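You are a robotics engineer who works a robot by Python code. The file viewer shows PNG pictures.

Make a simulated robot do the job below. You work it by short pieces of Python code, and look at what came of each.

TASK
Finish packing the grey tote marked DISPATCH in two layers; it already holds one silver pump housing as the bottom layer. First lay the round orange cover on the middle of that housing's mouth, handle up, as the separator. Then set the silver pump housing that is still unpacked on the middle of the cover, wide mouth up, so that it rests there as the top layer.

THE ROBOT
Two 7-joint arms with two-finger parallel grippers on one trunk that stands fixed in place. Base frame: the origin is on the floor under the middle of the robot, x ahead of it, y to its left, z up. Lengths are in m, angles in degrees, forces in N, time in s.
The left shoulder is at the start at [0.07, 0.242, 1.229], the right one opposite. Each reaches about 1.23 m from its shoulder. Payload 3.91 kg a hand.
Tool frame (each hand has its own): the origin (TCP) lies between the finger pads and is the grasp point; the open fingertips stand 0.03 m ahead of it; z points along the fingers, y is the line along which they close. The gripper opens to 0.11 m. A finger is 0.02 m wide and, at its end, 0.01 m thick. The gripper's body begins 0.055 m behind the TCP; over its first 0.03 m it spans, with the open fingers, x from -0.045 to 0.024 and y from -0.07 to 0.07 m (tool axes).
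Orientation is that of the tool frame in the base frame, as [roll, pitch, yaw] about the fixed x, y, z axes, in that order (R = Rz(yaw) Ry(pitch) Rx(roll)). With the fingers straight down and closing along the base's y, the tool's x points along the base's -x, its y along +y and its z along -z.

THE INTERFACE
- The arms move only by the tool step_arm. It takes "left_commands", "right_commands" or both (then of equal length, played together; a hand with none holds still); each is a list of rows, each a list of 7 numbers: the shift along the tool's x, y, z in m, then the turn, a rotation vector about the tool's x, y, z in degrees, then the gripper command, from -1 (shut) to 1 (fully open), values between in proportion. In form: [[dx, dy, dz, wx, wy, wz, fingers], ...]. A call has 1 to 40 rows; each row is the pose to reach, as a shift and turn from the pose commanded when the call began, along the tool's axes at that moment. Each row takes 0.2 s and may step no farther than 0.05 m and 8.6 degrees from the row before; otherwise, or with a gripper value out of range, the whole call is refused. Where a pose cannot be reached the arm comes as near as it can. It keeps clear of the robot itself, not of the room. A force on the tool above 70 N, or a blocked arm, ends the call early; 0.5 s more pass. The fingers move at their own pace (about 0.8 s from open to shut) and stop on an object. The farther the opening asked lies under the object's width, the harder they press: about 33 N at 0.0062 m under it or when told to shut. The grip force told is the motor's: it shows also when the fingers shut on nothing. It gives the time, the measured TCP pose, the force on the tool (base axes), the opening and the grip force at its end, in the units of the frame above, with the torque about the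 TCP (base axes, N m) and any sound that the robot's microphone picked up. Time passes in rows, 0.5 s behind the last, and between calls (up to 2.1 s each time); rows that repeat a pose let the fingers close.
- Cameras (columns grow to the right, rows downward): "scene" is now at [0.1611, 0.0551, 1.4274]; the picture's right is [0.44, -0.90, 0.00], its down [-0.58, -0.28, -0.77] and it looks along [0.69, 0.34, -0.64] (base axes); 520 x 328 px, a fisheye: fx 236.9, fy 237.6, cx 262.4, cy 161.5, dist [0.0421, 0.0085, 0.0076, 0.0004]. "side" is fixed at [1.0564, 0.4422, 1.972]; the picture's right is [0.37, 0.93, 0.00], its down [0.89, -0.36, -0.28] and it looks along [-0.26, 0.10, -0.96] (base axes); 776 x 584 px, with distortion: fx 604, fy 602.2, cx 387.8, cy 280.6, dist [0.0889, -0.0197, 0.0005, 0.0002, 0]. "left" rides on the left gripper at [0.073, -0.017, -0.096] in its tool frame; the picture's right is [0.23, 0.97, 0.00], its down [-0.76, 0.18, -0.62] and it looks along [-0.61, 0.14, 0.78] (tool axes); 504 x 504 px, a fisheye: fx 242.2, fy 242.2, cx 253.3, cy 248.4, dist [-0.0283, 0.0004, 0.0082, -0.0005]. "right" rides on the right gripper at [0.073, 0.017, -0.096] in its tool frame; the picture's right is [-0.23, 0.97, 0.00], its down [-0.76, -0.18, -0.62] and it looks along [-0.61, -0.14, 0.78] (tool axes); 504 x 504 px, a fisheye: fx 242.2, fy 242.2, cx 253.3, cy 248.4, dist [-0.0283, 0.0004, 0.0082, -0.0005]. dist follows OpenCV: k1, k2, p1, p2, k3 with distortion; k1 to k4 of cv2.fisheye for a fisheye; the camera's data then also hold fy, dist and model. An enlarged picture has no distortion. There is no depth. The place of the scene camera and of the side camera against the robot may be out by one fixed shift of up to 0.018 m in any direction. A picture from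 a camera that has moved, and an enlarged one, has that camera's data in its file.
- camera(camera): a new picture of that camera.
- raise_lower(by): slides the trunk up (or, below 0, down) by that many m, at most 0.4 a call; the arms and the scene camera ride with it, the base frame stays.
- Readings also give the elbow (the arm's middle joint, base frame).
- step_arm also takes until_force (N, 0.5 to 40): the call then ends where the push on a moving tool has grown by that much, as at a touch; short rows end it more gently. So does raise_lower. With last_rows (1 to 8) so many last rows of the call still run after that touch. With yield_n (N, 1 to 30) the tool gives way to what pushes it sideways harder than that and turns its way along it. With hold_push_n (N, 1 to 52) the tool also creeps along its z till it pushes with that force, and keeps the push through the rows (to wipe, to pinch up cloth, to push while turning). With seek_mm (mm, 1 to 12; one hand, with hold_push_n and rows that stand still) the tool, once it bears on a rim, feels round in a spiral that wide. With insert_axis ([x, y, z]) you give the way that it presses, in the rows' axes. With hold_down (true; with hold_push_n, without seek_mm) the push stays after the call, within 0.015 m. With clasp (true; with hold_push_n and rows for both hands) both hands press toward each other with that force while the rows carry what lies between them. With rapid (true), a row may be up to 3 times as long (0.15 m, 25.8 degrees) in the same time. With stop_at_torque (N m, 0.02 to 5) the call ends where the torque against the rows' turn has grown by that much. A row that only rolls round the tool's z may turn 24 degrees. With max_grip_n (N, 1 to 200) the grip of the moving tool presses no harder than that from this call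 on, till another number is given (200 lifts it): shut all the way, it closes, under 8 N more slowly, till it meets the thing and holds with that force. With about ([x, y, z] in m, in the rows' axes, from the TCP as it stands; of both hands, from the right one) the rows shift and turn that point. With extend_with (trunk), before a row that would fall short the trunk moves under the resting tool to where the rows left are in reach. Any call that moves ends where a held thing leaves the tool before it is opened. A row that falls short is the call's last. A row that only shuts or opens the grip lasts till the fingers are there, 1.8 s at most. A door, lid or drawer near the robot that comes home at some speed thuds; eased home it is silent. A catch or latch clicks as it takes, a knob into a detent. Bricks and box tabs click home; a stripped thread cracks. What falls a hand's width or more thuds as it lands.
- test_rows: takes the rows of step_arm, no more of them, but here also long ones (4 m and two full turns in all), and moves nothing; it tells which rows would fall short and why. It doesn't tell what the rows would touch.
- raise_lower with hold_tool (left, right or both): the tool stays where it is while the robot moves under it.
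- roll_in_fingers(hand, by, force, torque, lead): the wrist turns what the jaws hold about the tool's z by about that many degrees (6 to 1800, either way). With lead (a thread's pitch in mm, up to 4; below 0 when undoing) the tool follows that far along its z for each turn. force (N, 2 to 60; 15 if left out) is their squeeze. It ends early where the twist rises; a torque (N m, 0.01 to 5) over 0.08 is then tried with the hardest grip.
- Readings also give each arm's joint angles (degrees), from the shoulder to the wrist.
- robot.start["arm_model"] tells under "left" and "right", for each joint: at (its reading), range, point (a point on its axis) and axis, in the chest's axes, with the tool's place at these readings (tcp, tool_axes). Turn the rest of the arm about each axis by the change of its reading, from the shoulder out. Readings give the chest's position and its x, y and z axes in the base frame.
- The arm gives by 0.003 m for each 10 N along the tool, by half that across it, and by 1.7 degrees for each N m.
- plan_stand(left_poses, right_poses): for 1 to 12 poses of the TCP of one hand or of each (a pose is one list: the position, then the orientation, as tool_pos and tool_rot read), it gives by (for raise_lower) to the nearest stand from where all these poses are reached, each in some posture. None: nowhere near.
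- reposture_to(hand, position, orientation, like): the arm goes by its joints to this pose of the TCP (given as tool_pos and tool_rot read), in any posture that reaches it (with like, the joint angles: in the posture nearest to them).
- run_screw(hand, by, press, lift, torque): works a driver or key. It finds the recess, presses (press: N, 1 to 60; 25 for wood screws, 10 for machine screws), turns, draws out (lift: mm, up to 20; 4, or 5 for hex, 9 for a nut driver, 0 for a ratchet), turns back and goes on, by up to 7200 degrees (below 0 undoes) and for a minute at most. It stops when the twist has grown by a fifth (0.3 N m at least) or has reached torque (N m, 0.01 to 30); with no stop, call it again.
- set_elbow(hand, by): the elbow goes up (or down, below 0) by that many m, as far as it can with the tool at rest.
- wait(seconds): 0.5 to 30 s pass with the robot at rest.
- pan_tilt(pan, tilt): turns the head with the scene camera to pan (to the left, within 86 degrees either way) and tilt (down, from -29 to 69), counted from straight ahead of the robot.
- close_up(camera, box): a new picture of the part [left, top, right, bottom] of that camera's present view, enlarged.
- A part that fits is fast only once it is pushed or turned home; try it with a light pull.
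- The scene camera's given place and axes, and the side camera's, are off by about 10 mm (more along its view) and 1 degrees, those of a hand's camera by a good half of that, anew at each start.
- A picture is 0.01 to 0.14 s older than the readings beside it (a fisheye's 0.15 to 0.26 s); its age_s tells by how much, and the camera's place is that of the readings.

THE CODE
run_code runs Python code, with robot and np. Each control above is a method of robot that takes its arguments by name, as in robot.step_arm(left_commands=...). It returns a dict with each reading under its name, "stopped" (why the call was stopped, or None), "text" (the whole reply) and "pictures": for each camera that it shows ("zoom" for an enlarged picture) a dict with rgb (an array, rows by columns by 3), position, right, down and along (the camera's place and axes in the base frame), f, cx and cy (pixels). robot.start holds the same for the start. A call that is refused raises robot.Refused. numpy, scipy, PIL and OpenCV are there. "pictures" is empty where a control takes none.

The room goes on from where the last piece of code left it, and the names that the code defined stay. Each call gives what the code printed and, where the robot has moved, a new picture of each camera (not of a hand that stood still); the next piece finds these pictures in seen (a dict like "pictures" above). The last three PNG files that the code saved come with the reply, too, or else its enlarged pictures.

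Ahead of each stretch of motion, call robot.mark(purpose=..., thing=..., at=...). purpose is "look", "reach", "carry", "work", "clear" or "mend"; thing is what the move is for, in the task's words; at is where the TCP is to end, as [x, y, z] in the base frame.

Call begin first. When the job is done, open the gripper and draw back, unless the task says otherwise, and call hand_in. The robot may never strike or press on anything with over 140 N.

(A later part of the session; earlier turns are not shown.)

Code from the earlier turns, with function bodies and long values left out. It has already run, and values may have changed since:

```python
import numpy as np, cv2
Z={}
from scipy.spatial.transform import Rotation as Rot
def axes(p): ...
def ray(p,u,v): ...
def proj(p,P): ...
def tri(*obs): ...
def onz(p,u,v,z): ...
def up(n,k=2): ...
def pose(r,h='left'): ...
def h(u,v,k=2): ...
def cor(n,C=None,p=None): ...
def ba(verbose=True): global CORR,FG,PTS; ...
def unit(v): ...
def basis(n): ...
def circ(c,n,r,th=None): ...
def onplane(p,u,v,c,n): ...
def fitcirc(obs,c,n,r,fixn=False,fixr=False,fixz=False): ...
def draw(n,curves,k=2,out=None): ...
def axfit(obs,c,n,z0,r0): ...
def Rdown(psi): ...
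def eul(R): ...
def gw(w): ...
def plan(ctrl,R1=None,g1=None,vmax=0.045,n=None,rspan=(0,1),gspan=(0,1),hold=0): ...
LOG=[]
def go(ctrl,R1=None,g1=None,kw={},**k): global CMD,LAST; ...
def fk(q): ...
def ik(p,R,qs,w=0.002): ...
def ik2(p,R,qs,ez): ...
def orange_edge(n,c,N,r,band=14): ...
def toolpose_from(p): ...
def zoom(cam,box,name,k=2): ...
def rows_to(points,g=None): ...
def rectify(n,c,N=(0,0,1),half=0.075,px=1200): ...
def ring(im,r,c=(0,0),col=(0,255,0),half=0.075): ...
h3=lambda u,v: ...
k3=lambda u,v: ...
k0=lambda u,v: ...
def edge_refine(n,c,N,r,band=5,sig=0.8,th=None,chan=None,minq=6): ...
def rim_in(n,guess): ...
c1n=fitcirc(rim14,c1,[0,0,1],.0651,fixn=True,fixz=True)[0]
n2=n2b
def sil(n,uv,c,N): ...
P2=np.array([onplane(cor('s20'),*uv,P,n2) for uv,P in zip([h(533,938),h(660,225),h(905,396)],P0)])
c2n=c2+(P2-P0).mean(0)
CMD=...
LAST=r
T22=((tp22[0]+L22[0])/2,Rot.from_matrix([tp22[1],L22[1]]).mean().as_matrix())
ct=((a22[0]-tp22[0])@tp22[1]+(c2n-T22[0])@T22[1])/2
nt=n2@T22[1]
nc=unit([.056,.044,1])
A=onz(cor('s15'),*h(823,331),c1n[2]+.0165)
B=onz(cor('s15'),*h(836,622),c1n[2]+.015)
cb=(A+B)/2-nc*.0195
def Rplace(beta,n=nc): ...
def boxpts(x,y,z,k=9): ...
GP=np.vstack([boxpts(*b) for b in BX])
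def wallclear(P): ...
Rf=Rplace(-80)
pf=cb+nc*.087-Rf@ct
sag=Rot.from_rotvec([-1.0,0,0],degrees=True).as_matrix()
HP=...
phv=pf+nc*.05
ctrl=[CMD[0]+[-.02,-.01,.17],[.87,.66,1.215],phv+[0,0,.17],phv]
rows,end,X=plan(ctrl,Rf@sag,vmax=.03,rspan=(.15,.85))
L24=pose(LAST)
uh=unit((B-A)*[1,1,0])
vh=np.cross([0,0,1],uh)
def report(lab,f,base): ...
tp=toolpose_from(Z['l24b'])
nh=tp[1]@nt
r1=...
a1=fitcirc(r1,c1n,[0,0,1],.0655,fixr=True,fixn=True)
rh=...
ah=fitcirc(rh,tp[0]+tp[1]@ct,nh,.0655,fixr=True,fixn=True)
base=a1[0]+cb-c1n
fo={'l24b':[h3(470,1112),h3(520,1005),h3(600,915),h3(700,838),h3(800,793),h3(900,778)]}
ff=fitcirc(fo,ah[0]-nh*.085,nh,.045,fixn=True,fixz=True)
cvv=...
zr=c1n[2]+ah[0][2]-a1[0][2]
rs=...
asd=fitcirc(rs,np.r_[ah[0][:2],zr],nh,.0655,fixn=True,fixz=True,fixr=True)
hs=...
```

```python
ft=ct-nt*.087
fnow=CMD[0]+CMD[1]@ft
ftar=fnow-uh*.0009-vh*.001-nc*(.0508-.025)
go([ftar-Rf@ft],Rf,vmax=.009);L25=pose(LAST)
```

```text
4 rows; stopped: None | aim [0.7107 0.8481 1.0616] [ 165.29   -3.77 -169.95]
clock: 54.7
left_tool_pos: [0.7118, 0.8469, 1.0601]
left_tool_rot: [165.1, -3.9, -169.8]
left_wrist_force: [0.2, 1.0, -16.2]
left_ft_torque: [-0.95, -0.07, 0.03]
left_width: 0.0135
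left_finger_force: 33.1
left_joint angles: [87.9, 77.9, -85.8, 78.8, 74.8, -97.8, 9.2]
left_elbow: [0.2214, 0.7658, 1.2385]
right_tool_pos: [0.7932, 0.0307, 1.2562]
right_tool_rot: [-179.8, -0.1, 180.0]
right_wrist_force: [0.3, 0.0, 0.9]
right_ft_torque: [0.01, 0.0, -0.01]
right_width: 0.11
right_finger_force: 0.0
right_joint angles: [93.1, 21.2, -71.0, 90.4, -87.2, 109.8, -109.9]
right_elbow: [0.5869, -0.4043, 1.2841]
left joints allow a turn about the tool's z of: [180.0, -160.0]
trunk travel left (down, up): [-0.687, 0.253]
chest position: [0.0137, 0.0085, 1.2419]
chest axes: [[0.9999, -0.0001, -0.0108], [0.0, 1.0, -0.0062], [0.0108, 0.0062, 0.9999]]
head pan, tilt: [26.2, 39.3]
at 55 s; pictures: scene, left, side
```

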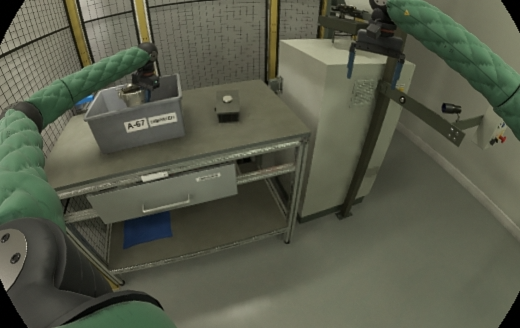

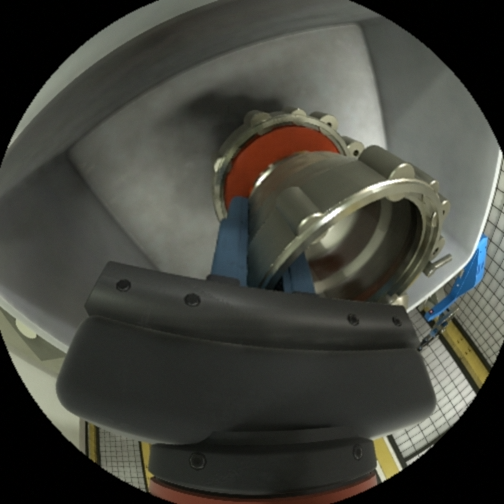

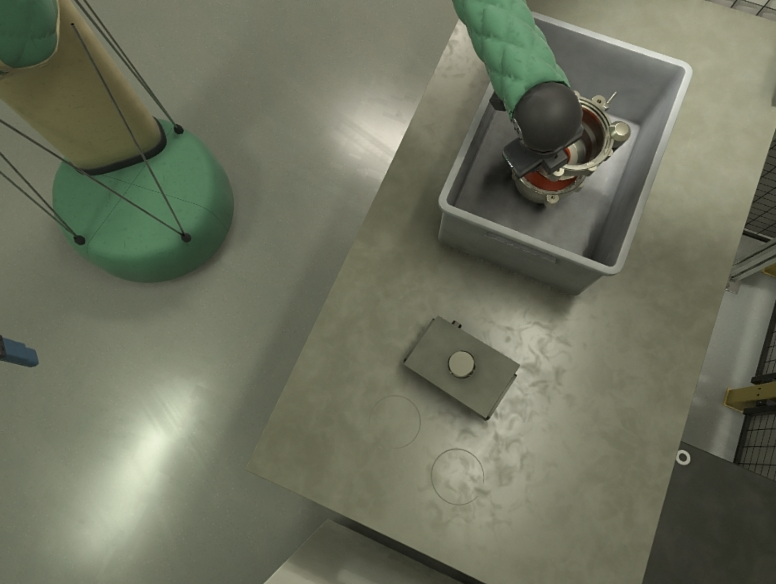

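```python
zoom('side',[500,95,625,220],'s25');zoom('left',[190,80,370,260],'l25b',3)
```

```text
at 55 s; pictures: s25.png, l25b.png
```

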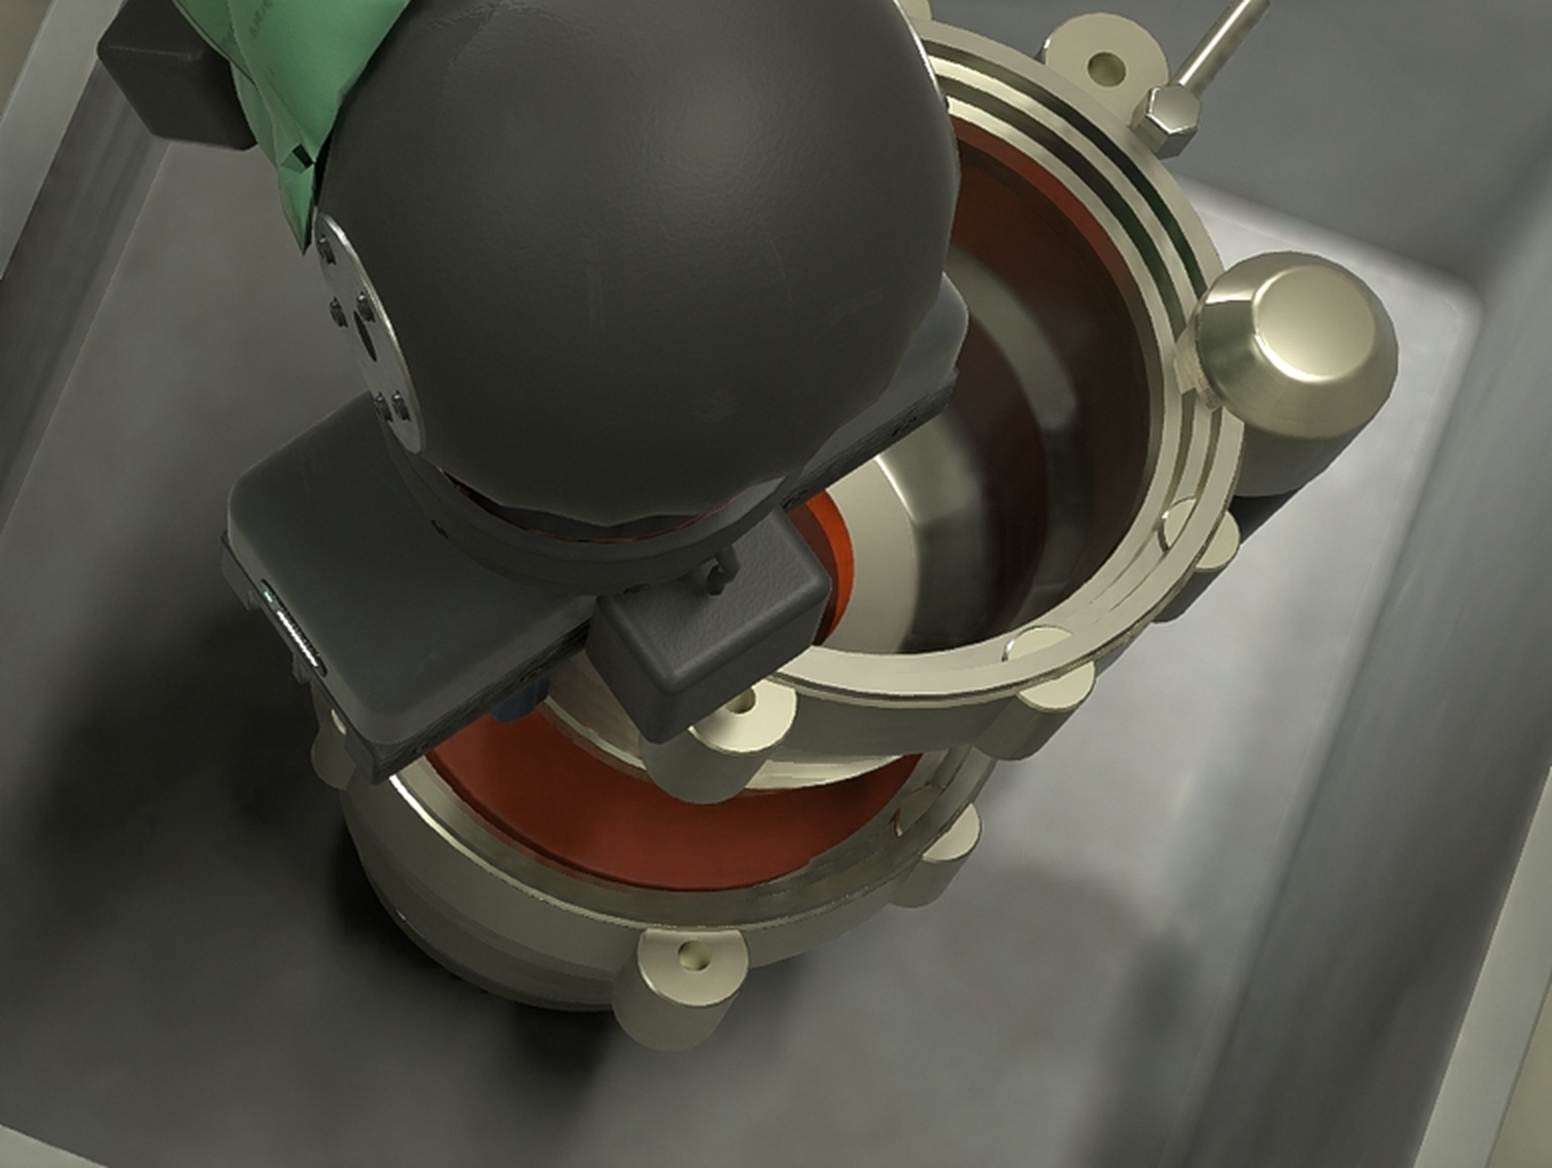

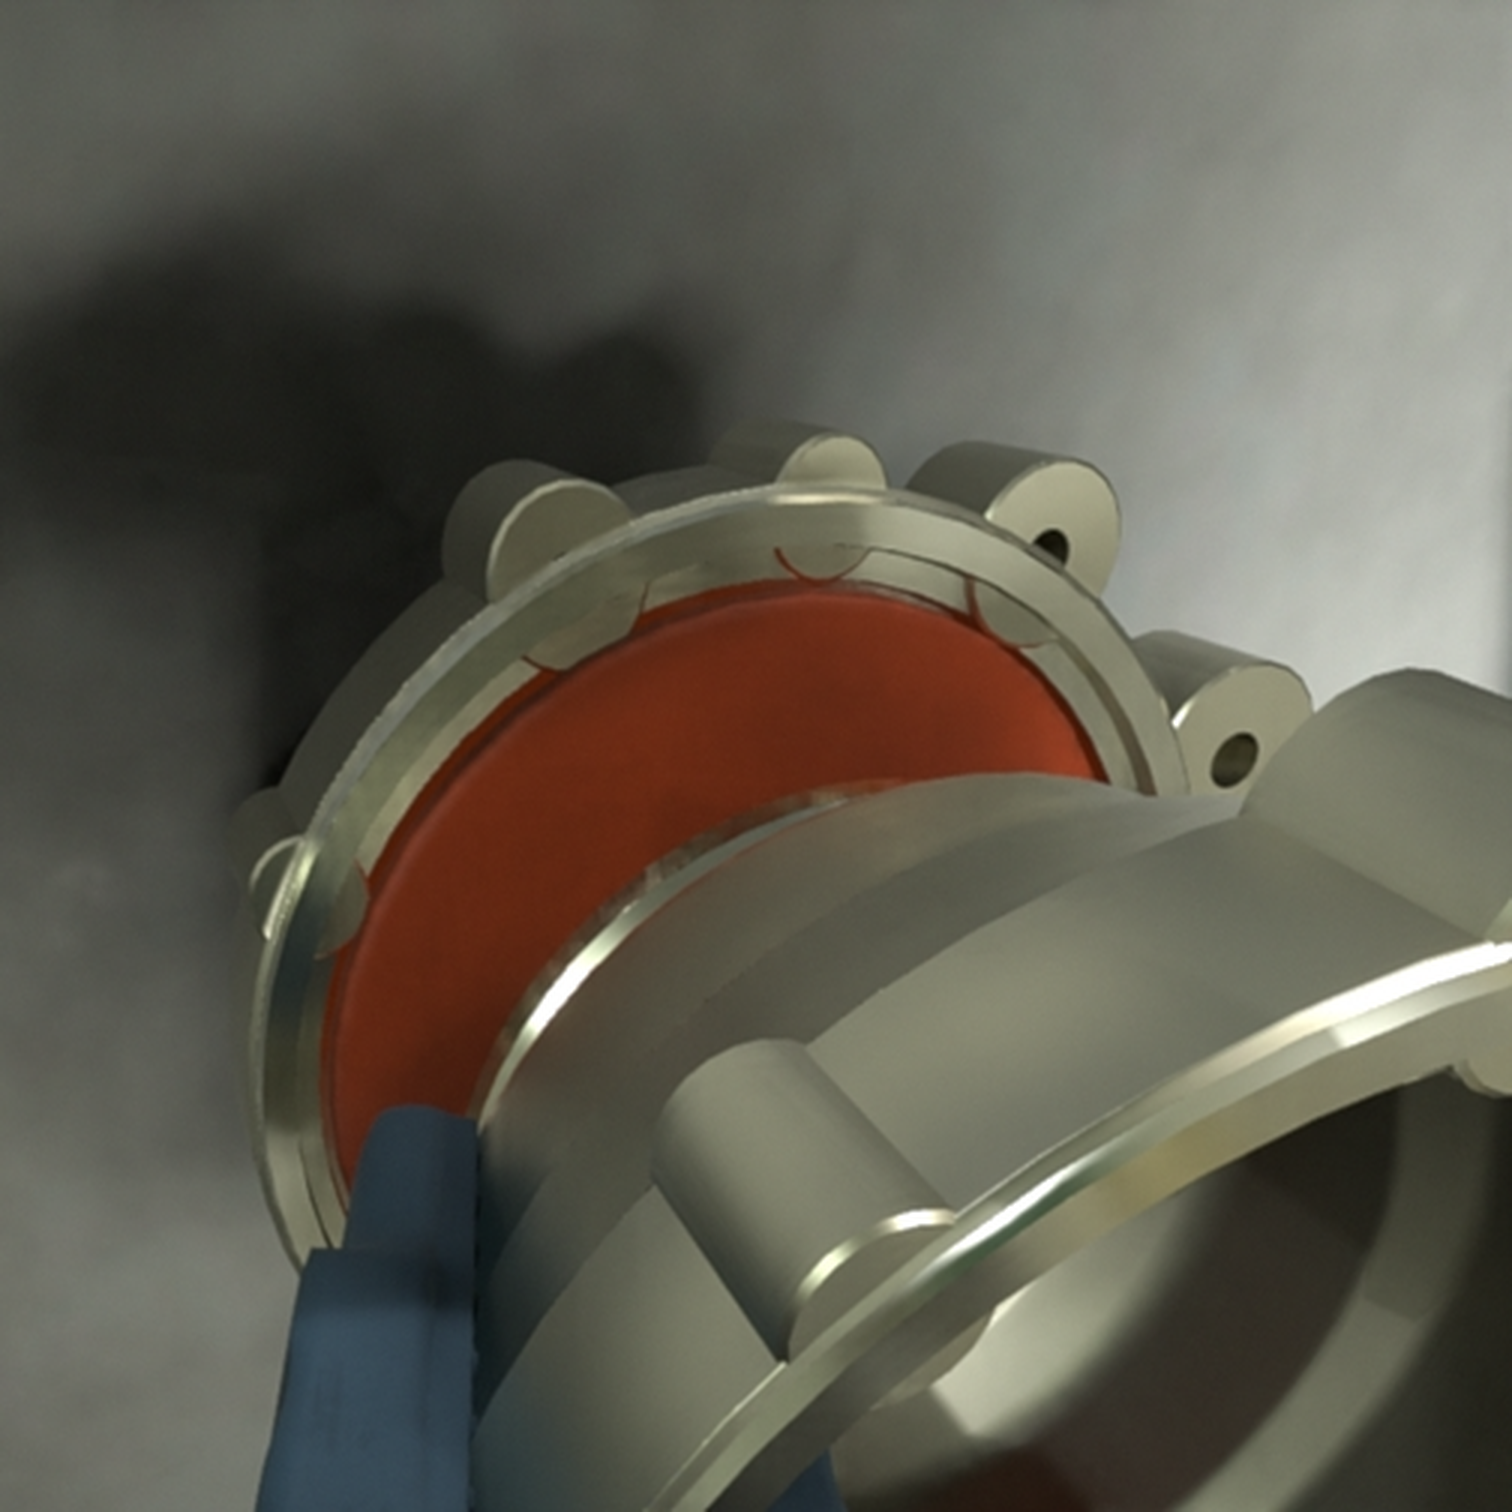

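```python
pts=[(840,484),(776,485),(632,520),(490,603),(385,713),(303,838),(265,943),(248,1070),(262,1190),(301,1276),(888,488),(987,516),(1098,598),(1175,726),(1190,790)]
a1=fitcirc({'l25b':[h3(*p) for p in pts]},c1n,[0,0,1],.0655,fixr=True,fixn=True)
base=a1[0]+cb-c1n
tp=toolpose_from(Z['l25b']);print(tp[0],eul(tp[1]))
cen=tp[0]+tp[1]@np.array([0.0006,0.0595,-0.0228]);nh=tp[1]@nt
print(cen,nh,nc)
report('hand',cen-nh*.087,base)
sp=[(932,20),(1043,64),(1160,156),(1222,268),(1244,430),(1230,510),(1197,571),(1090,661),(1018,690),(900,706),(795,692)]
a2=fitcirc({'s25':[h(*p) for p in sp]},cen,nh,.0655,fixr=True,fixn=True,fixz=True)
report('side',a2[0]-nh*.087,cb)
zoom('side',[500,95,625,220],'s26');zoom('left',[190,80,370,260],'l26',3)
```

```text
c [0.6974 0.8966 0.9901] n [0. 0. 1.] tilt 0.00 r 0.0655 med 0.04
[0.7114 0.8491 1.0596] [ 165.1049   -3.7406 -169.9572]
[0.7042 0.9003 1.0969] [0.0559 0.0407 0.9976] [0.0559 0.0439 0.9975]
hand height 0.0238 along 0.0016 across -0.0004 [ 0.0013 -0.001  -0.    ]
c [0.7074 0.8981 1.0969] n [0.0559 0.0407 0.9976] tilt 3.96 r 0.0655 med 0.12
side height 0.0235 along 0.0021 across 0.0002 [ 0.002  -0.0007 -0.0001]
at 55 s; pictures: s26.png, l26.png
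```

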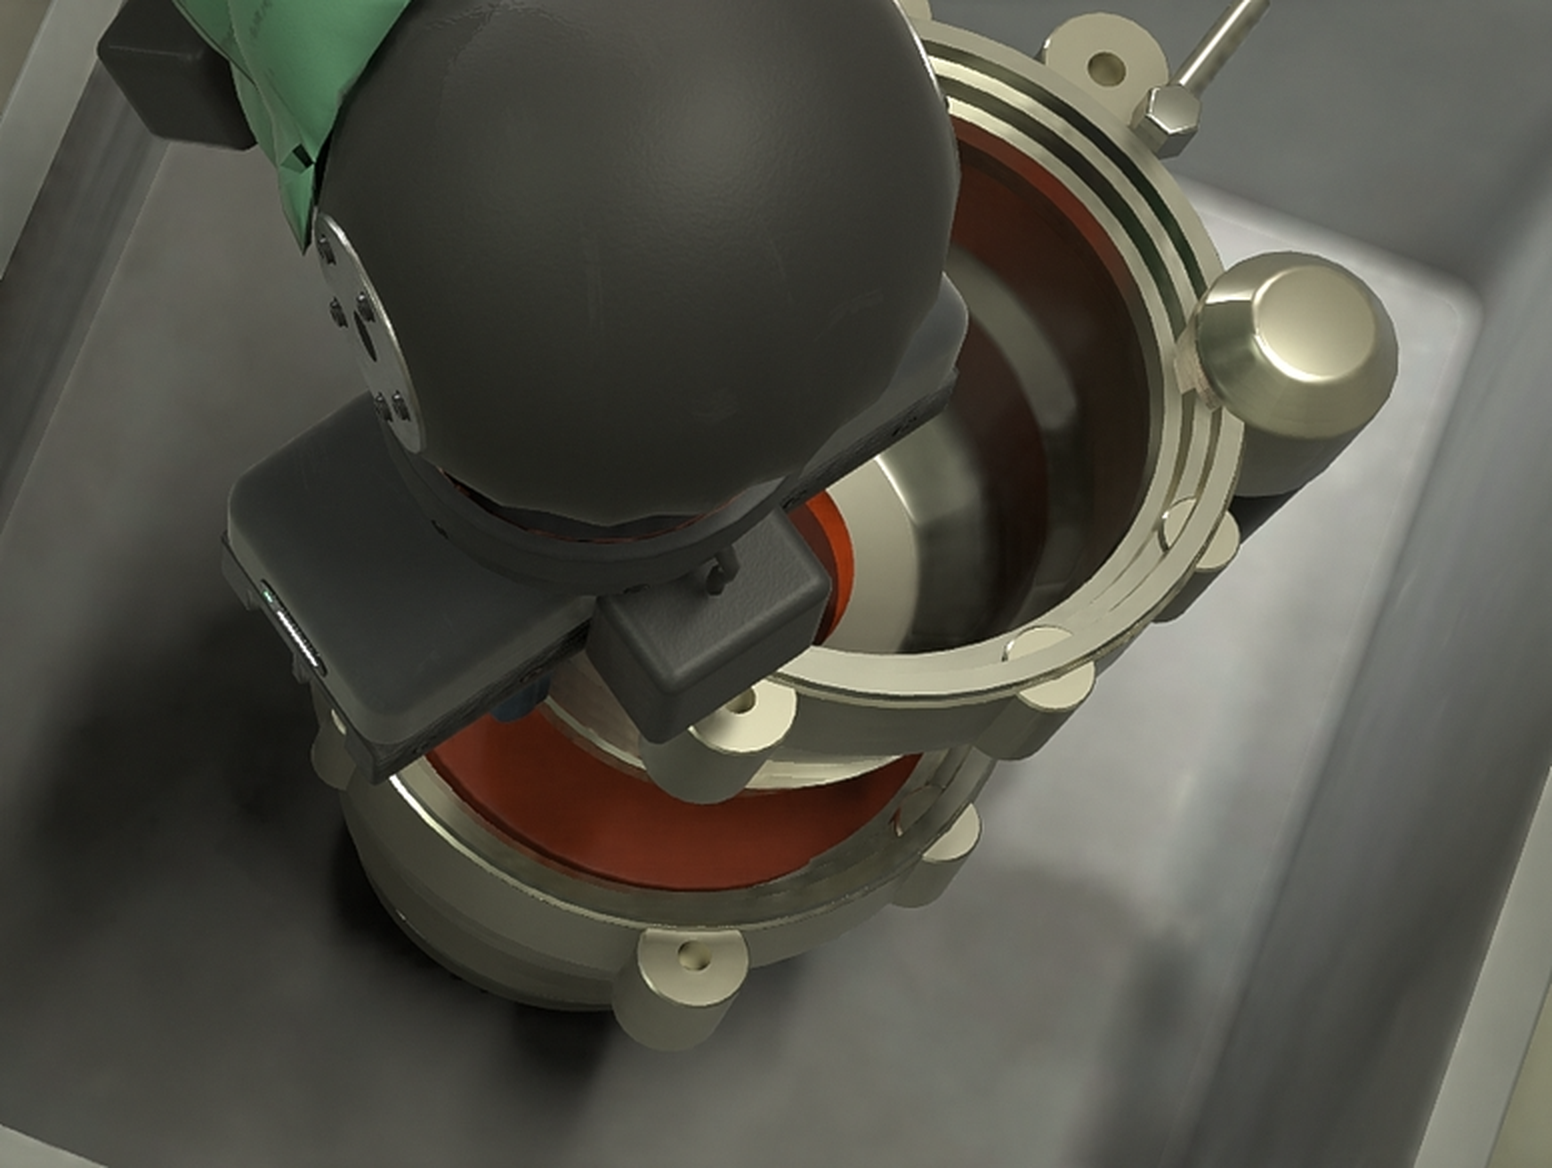

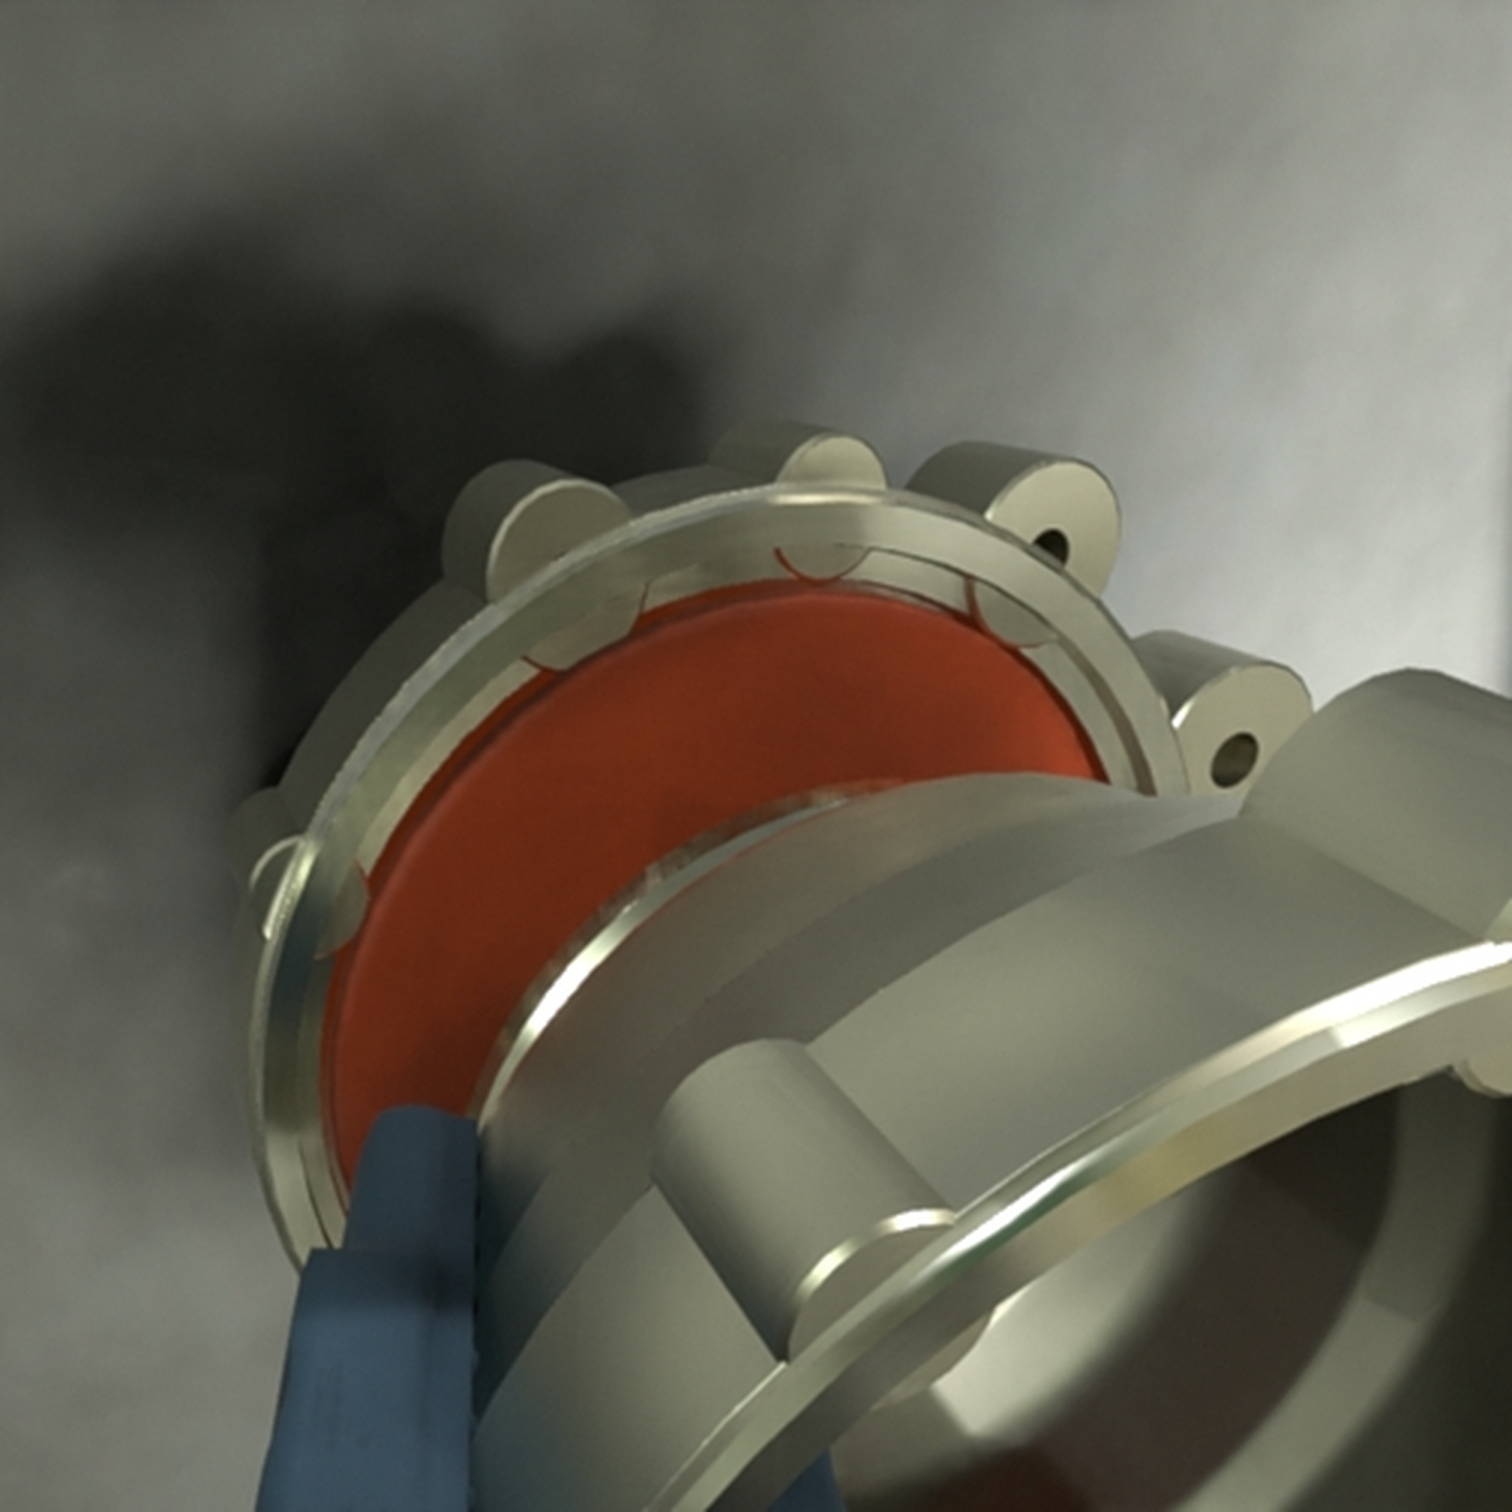

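```python
p0=CMD[0].copy()
cx_=-0.0018*uh
ds=[.001,.0025,.004,.0055,.0075,.010,.013,.016,.0185,.0205,.022,.0235,.025,.0265,.028,.029]
P=[p0+cx_*(0.7 if i==0 else 1)-nc*d for i,d in enumerate(ds)]
robot.mark(purpose='carry',thing='unpacked silver pump housing',at=(p0+cx_-nc*.025).tolist())
r=robot.step_arm(left_commands=rows_to(P),until_force=10);LAST=r;LOG.append(r)
print(r['stopped']);print(r['text'])
zoom('side',[500,95,625,220],'s27');zoom('left',[190,80,370,260],'l27',3)
```

```text
stopped in row 16 (left hand): the force on the tool changed by as much as was asked; the commanded pose now lies on the row's line, as far along as the tool got
clock: 58.6
left_tool_pos: [0.7076, 0.8465, 1.0379]
left_tool_rot: [165.1, -4.0, -170.1]
left_wrist_force: [0.5, 0.4, -12.6]
left_ft_torque: [-0.92, -0.04, -0.02]
left_width: 0.0135
left_finger_force: 33.1
left_joint angles: [85.9, 78.3, -85.8, 79.2, 74.8, -96.0, 9.8]
left_elbow: [0.2175, 0.7662, 1.2336]
right_tool_pos: [0.7934, 0.0308, 1.2559]
right_tool_rot: [-179.8, -0.1, 180.0]
right_wrist_force: [0.1, 0.9, -0.7]
right_ft_torque: [0.0, -0.01, 0.0]
right_width: 0.11
right_finger_force: 0.0
right_joint angles: [93.1, 21.2, -71.0, 90.3, -87.2, 109.8, -109.9]
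right_elbow: [0.5843, -0.4088, 1.2834]
left joints allow a turn about the tool's z of: [180.0, -160.0]
trunk travel left (down, up): [-0.687, 0.253]
chest position: [0.0136, 0.0082, 1.2418]
chest axes: [[0.9999, -0.0001, -0.0107], [0.0001, 1.0, -0.006], [0.0107, 0.006, 0.9999]]
head pan, tilt: [26.2, 39.3]
stopped in row 16 (left hand): the force on the tool changed by as much as was asked; the commanded pose now lies on the row's line, as far along as the tool got
at 59 s; pictures: scene, left, side, s27.png, l27.png
```

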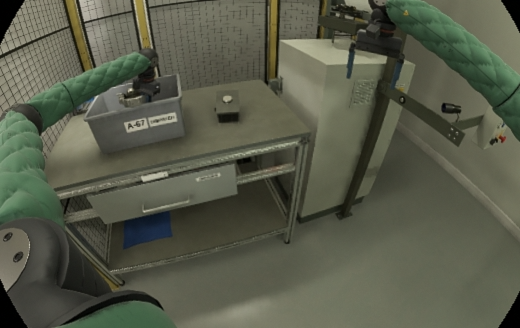

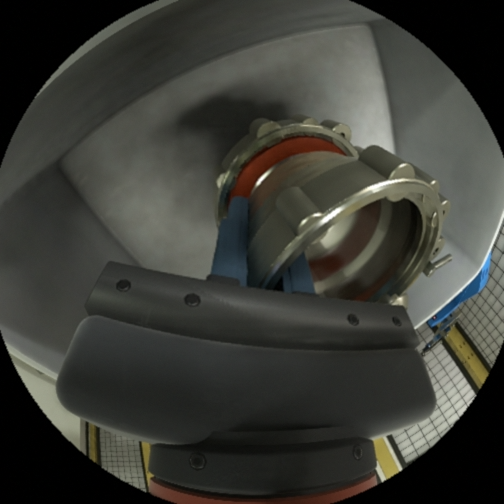

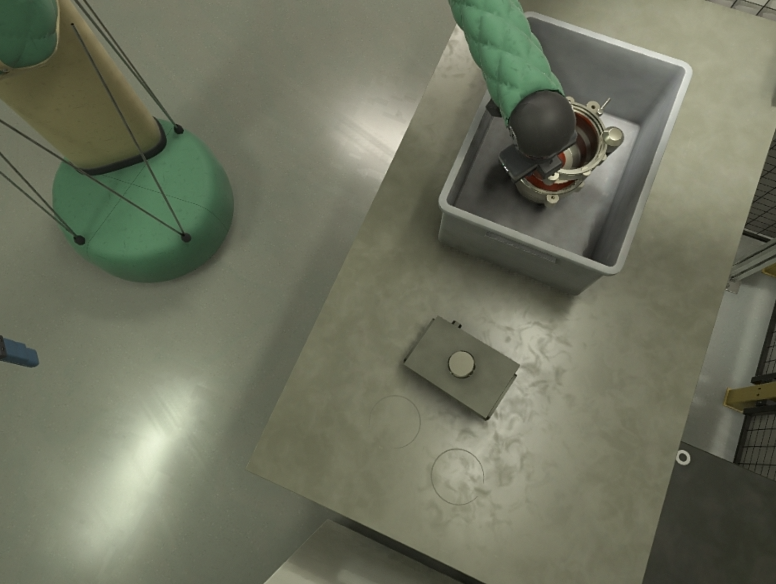

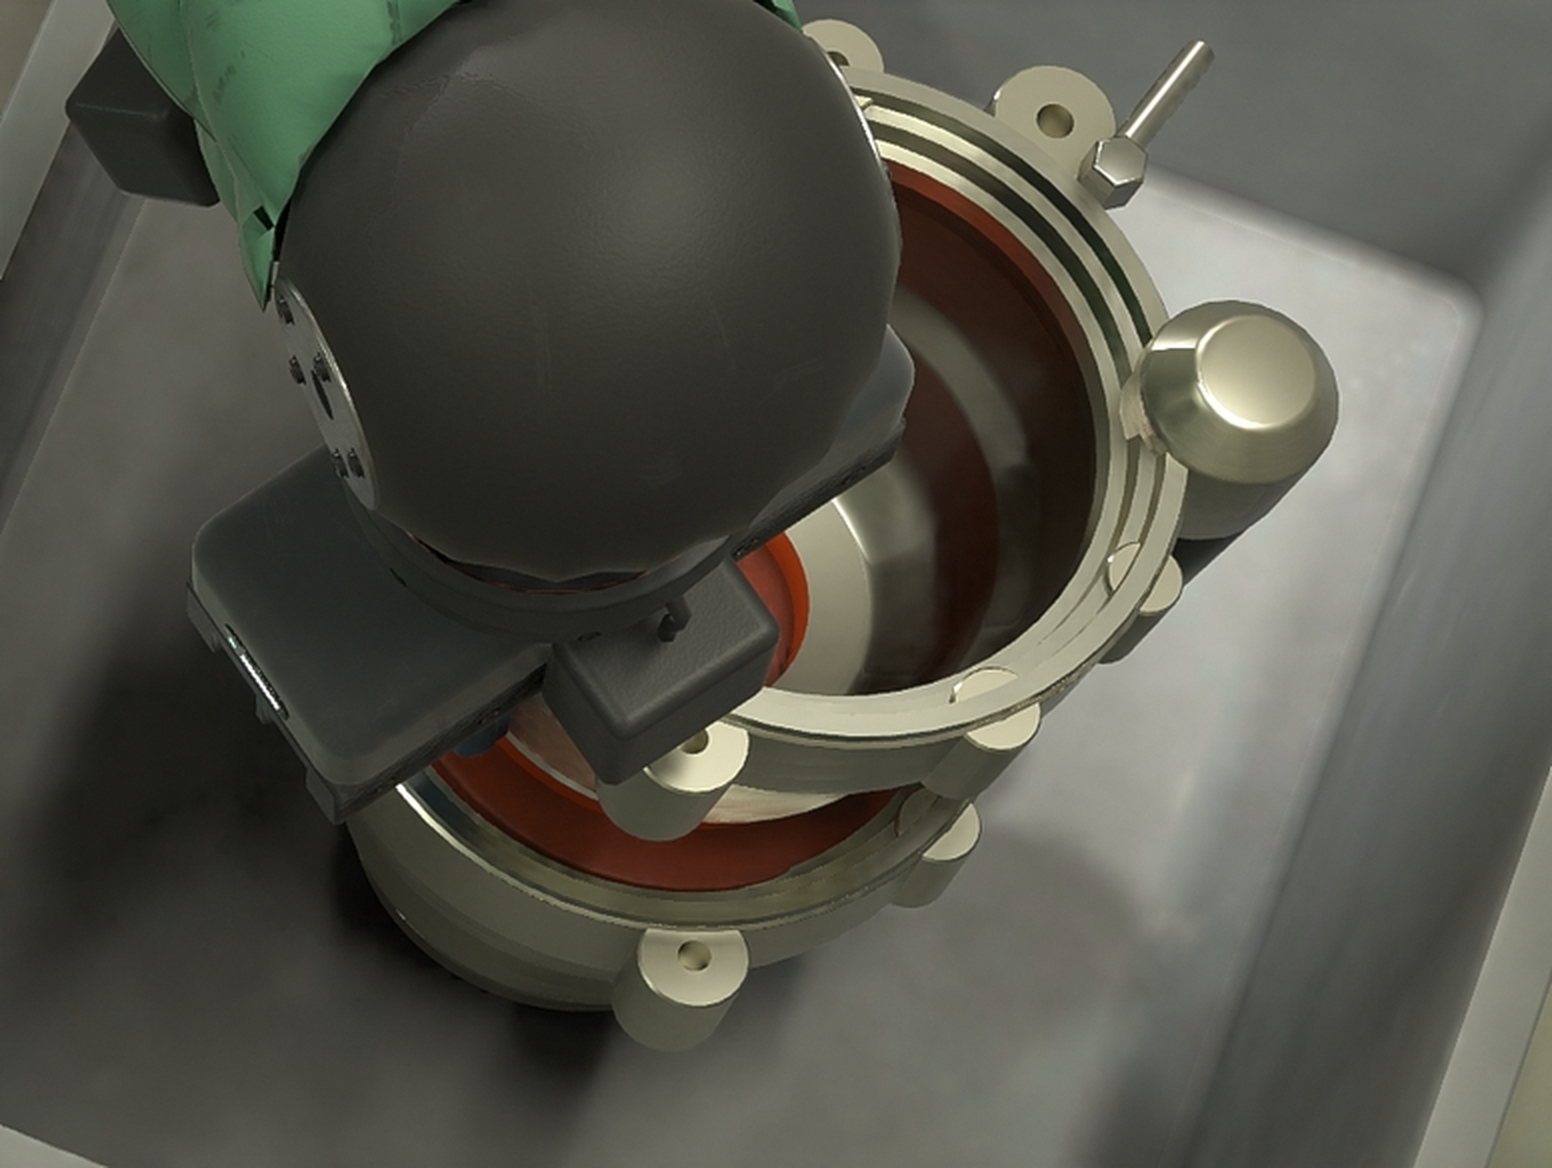

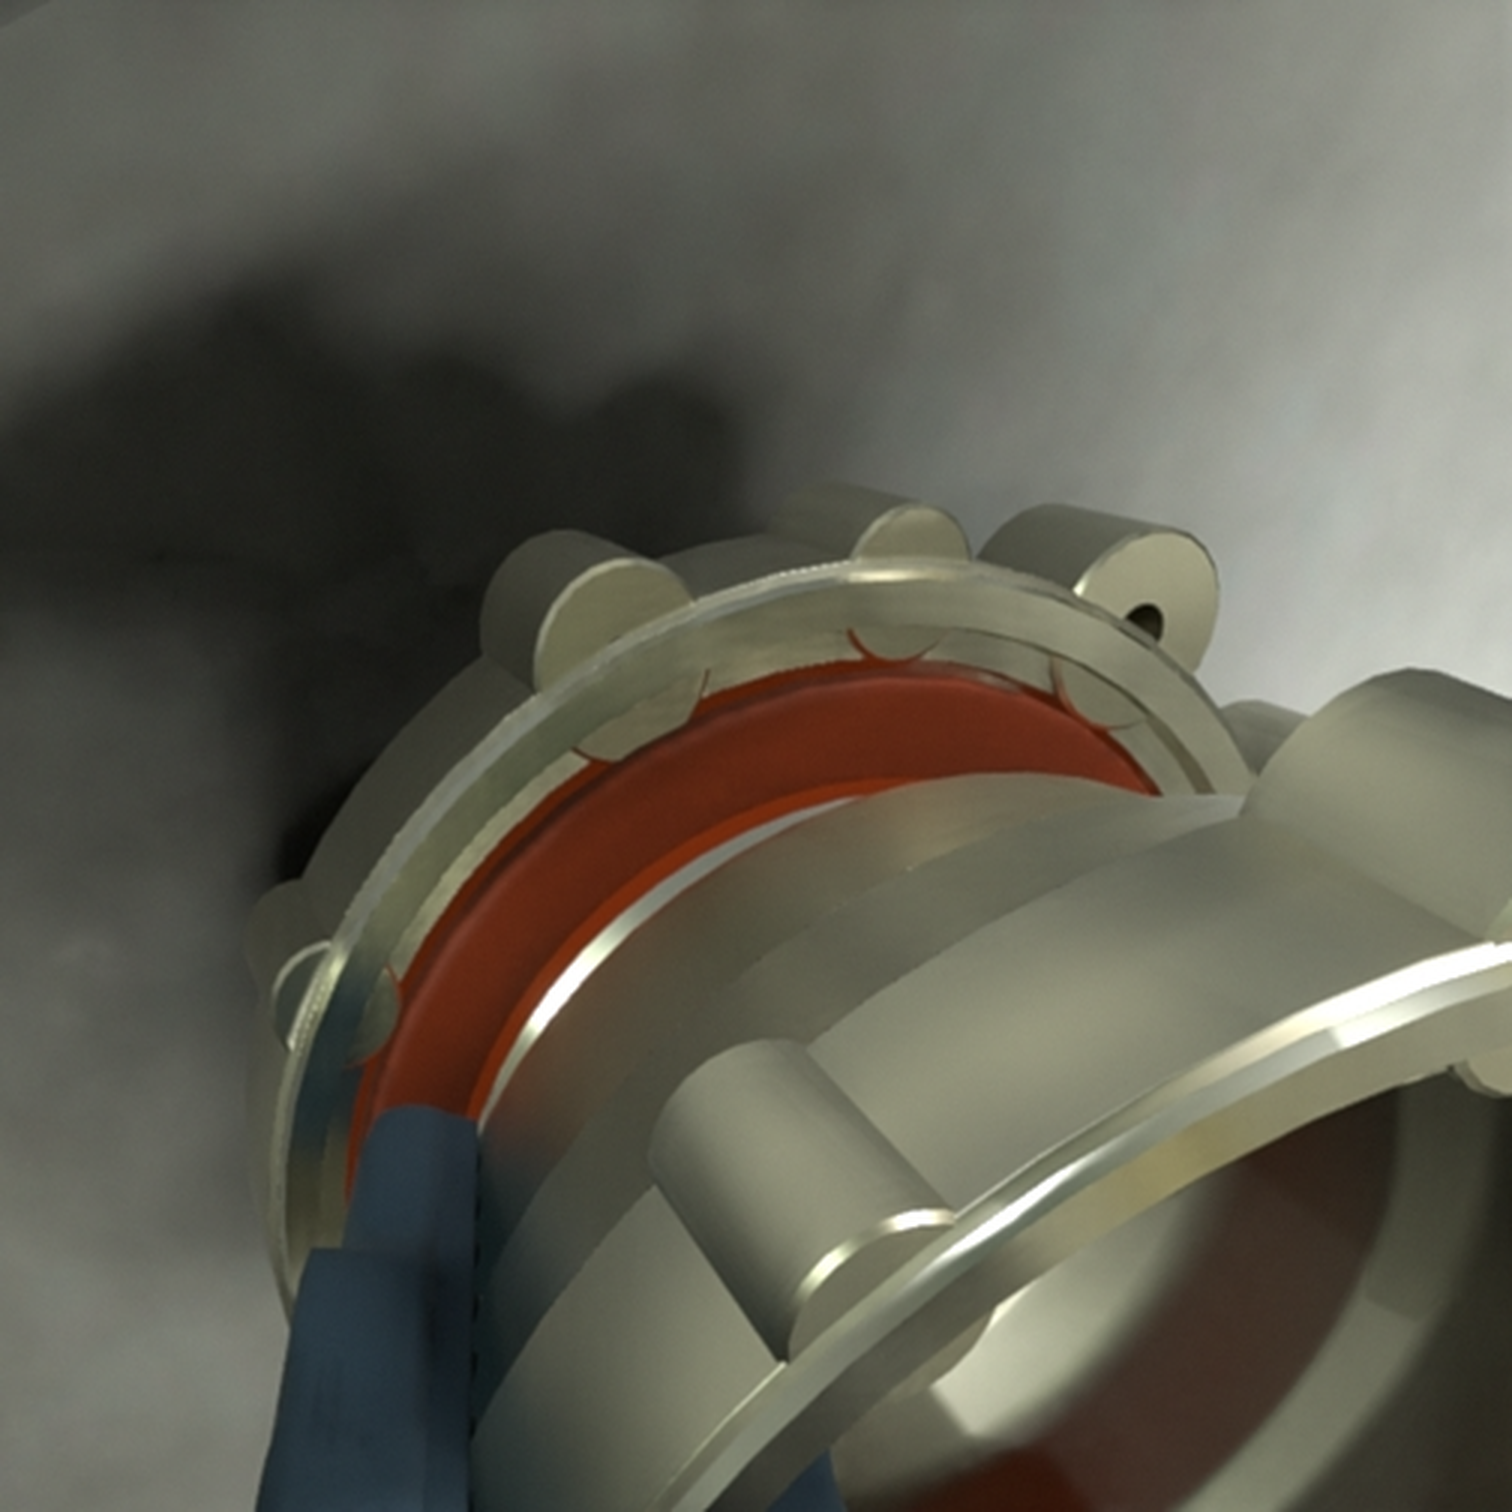

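```python
pm,Rm=pose(LAST)[:2]
CMD=[np.array(pm,float),CMD[1],-1]
R1=Rot.from_rotvec([-1.1,0,0],degrees=True).as_matrix()@CMD[1]
tgt=CMD[0]+np.array([-0.0002,0.0003,-0.003])
robot.mark(purpose='carry',thing='unpacked silver pump housing',at=tgt.tolist())
r=go([tgt],R1,None,n=4)
zoom('side',[500,95,625,220],'s28');zoom('left',[190,80,370,260],'l28',3)
```

```text
4 rows; stopped: None | aim [0.7074 0.8468 1.0349] [ 166.37   -3.96 -170.03]
clock: 59.5
left_tool_pos: [0.7079, 0.8477, 1.0373]
left_tool_rot: [165.8, -4.7, -170.2]
left_wrist_force: [-0.7, 1.2, -3.7]
left_ft_torque: [-0.77, 0.26, -0.01]
left_width: 0.0135
left_finger_force: 32.9
left_joint angles: [85.7, 77.9, -85.6, 78.2, 75.6, -96.4, 9.0]
left_elbow: [0.2203, 0.7637, 1.2325]
right_tool_pos: [0.7935, 0.0304, 1.2571]
right_tool_rot: [-179.9, -0.1, 180.0]
right_wrist_force: [1.3, -0.6, -0.7]
right_ft_torque: [0.02, -0.02, 0.01]
right_width: 0.11
right_finger_force: 0.0
right_joint angles: [93.1, 21.1, -71.0, 90.2, -87.2, 109.8, -110.0]
right_elbow: [0.5844, -0.4028, 1.2825]
left joints allow a turn about the tool's z of: [180.0, -160.0]
trunk travel left (down, up): [-0.687, 0.253]
chest position: [0.0116, 0.0076, 1.2419]
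chest axes: [[1.0, -0.0001, -0.0098], [0.0, 1.0, -0.0051], [0.0098, 0.0051, 0.9999]]
head pan, tilt: [26.2, 39.3]
at 59 s; pictures: scene, side, s28.png, l28.png
```

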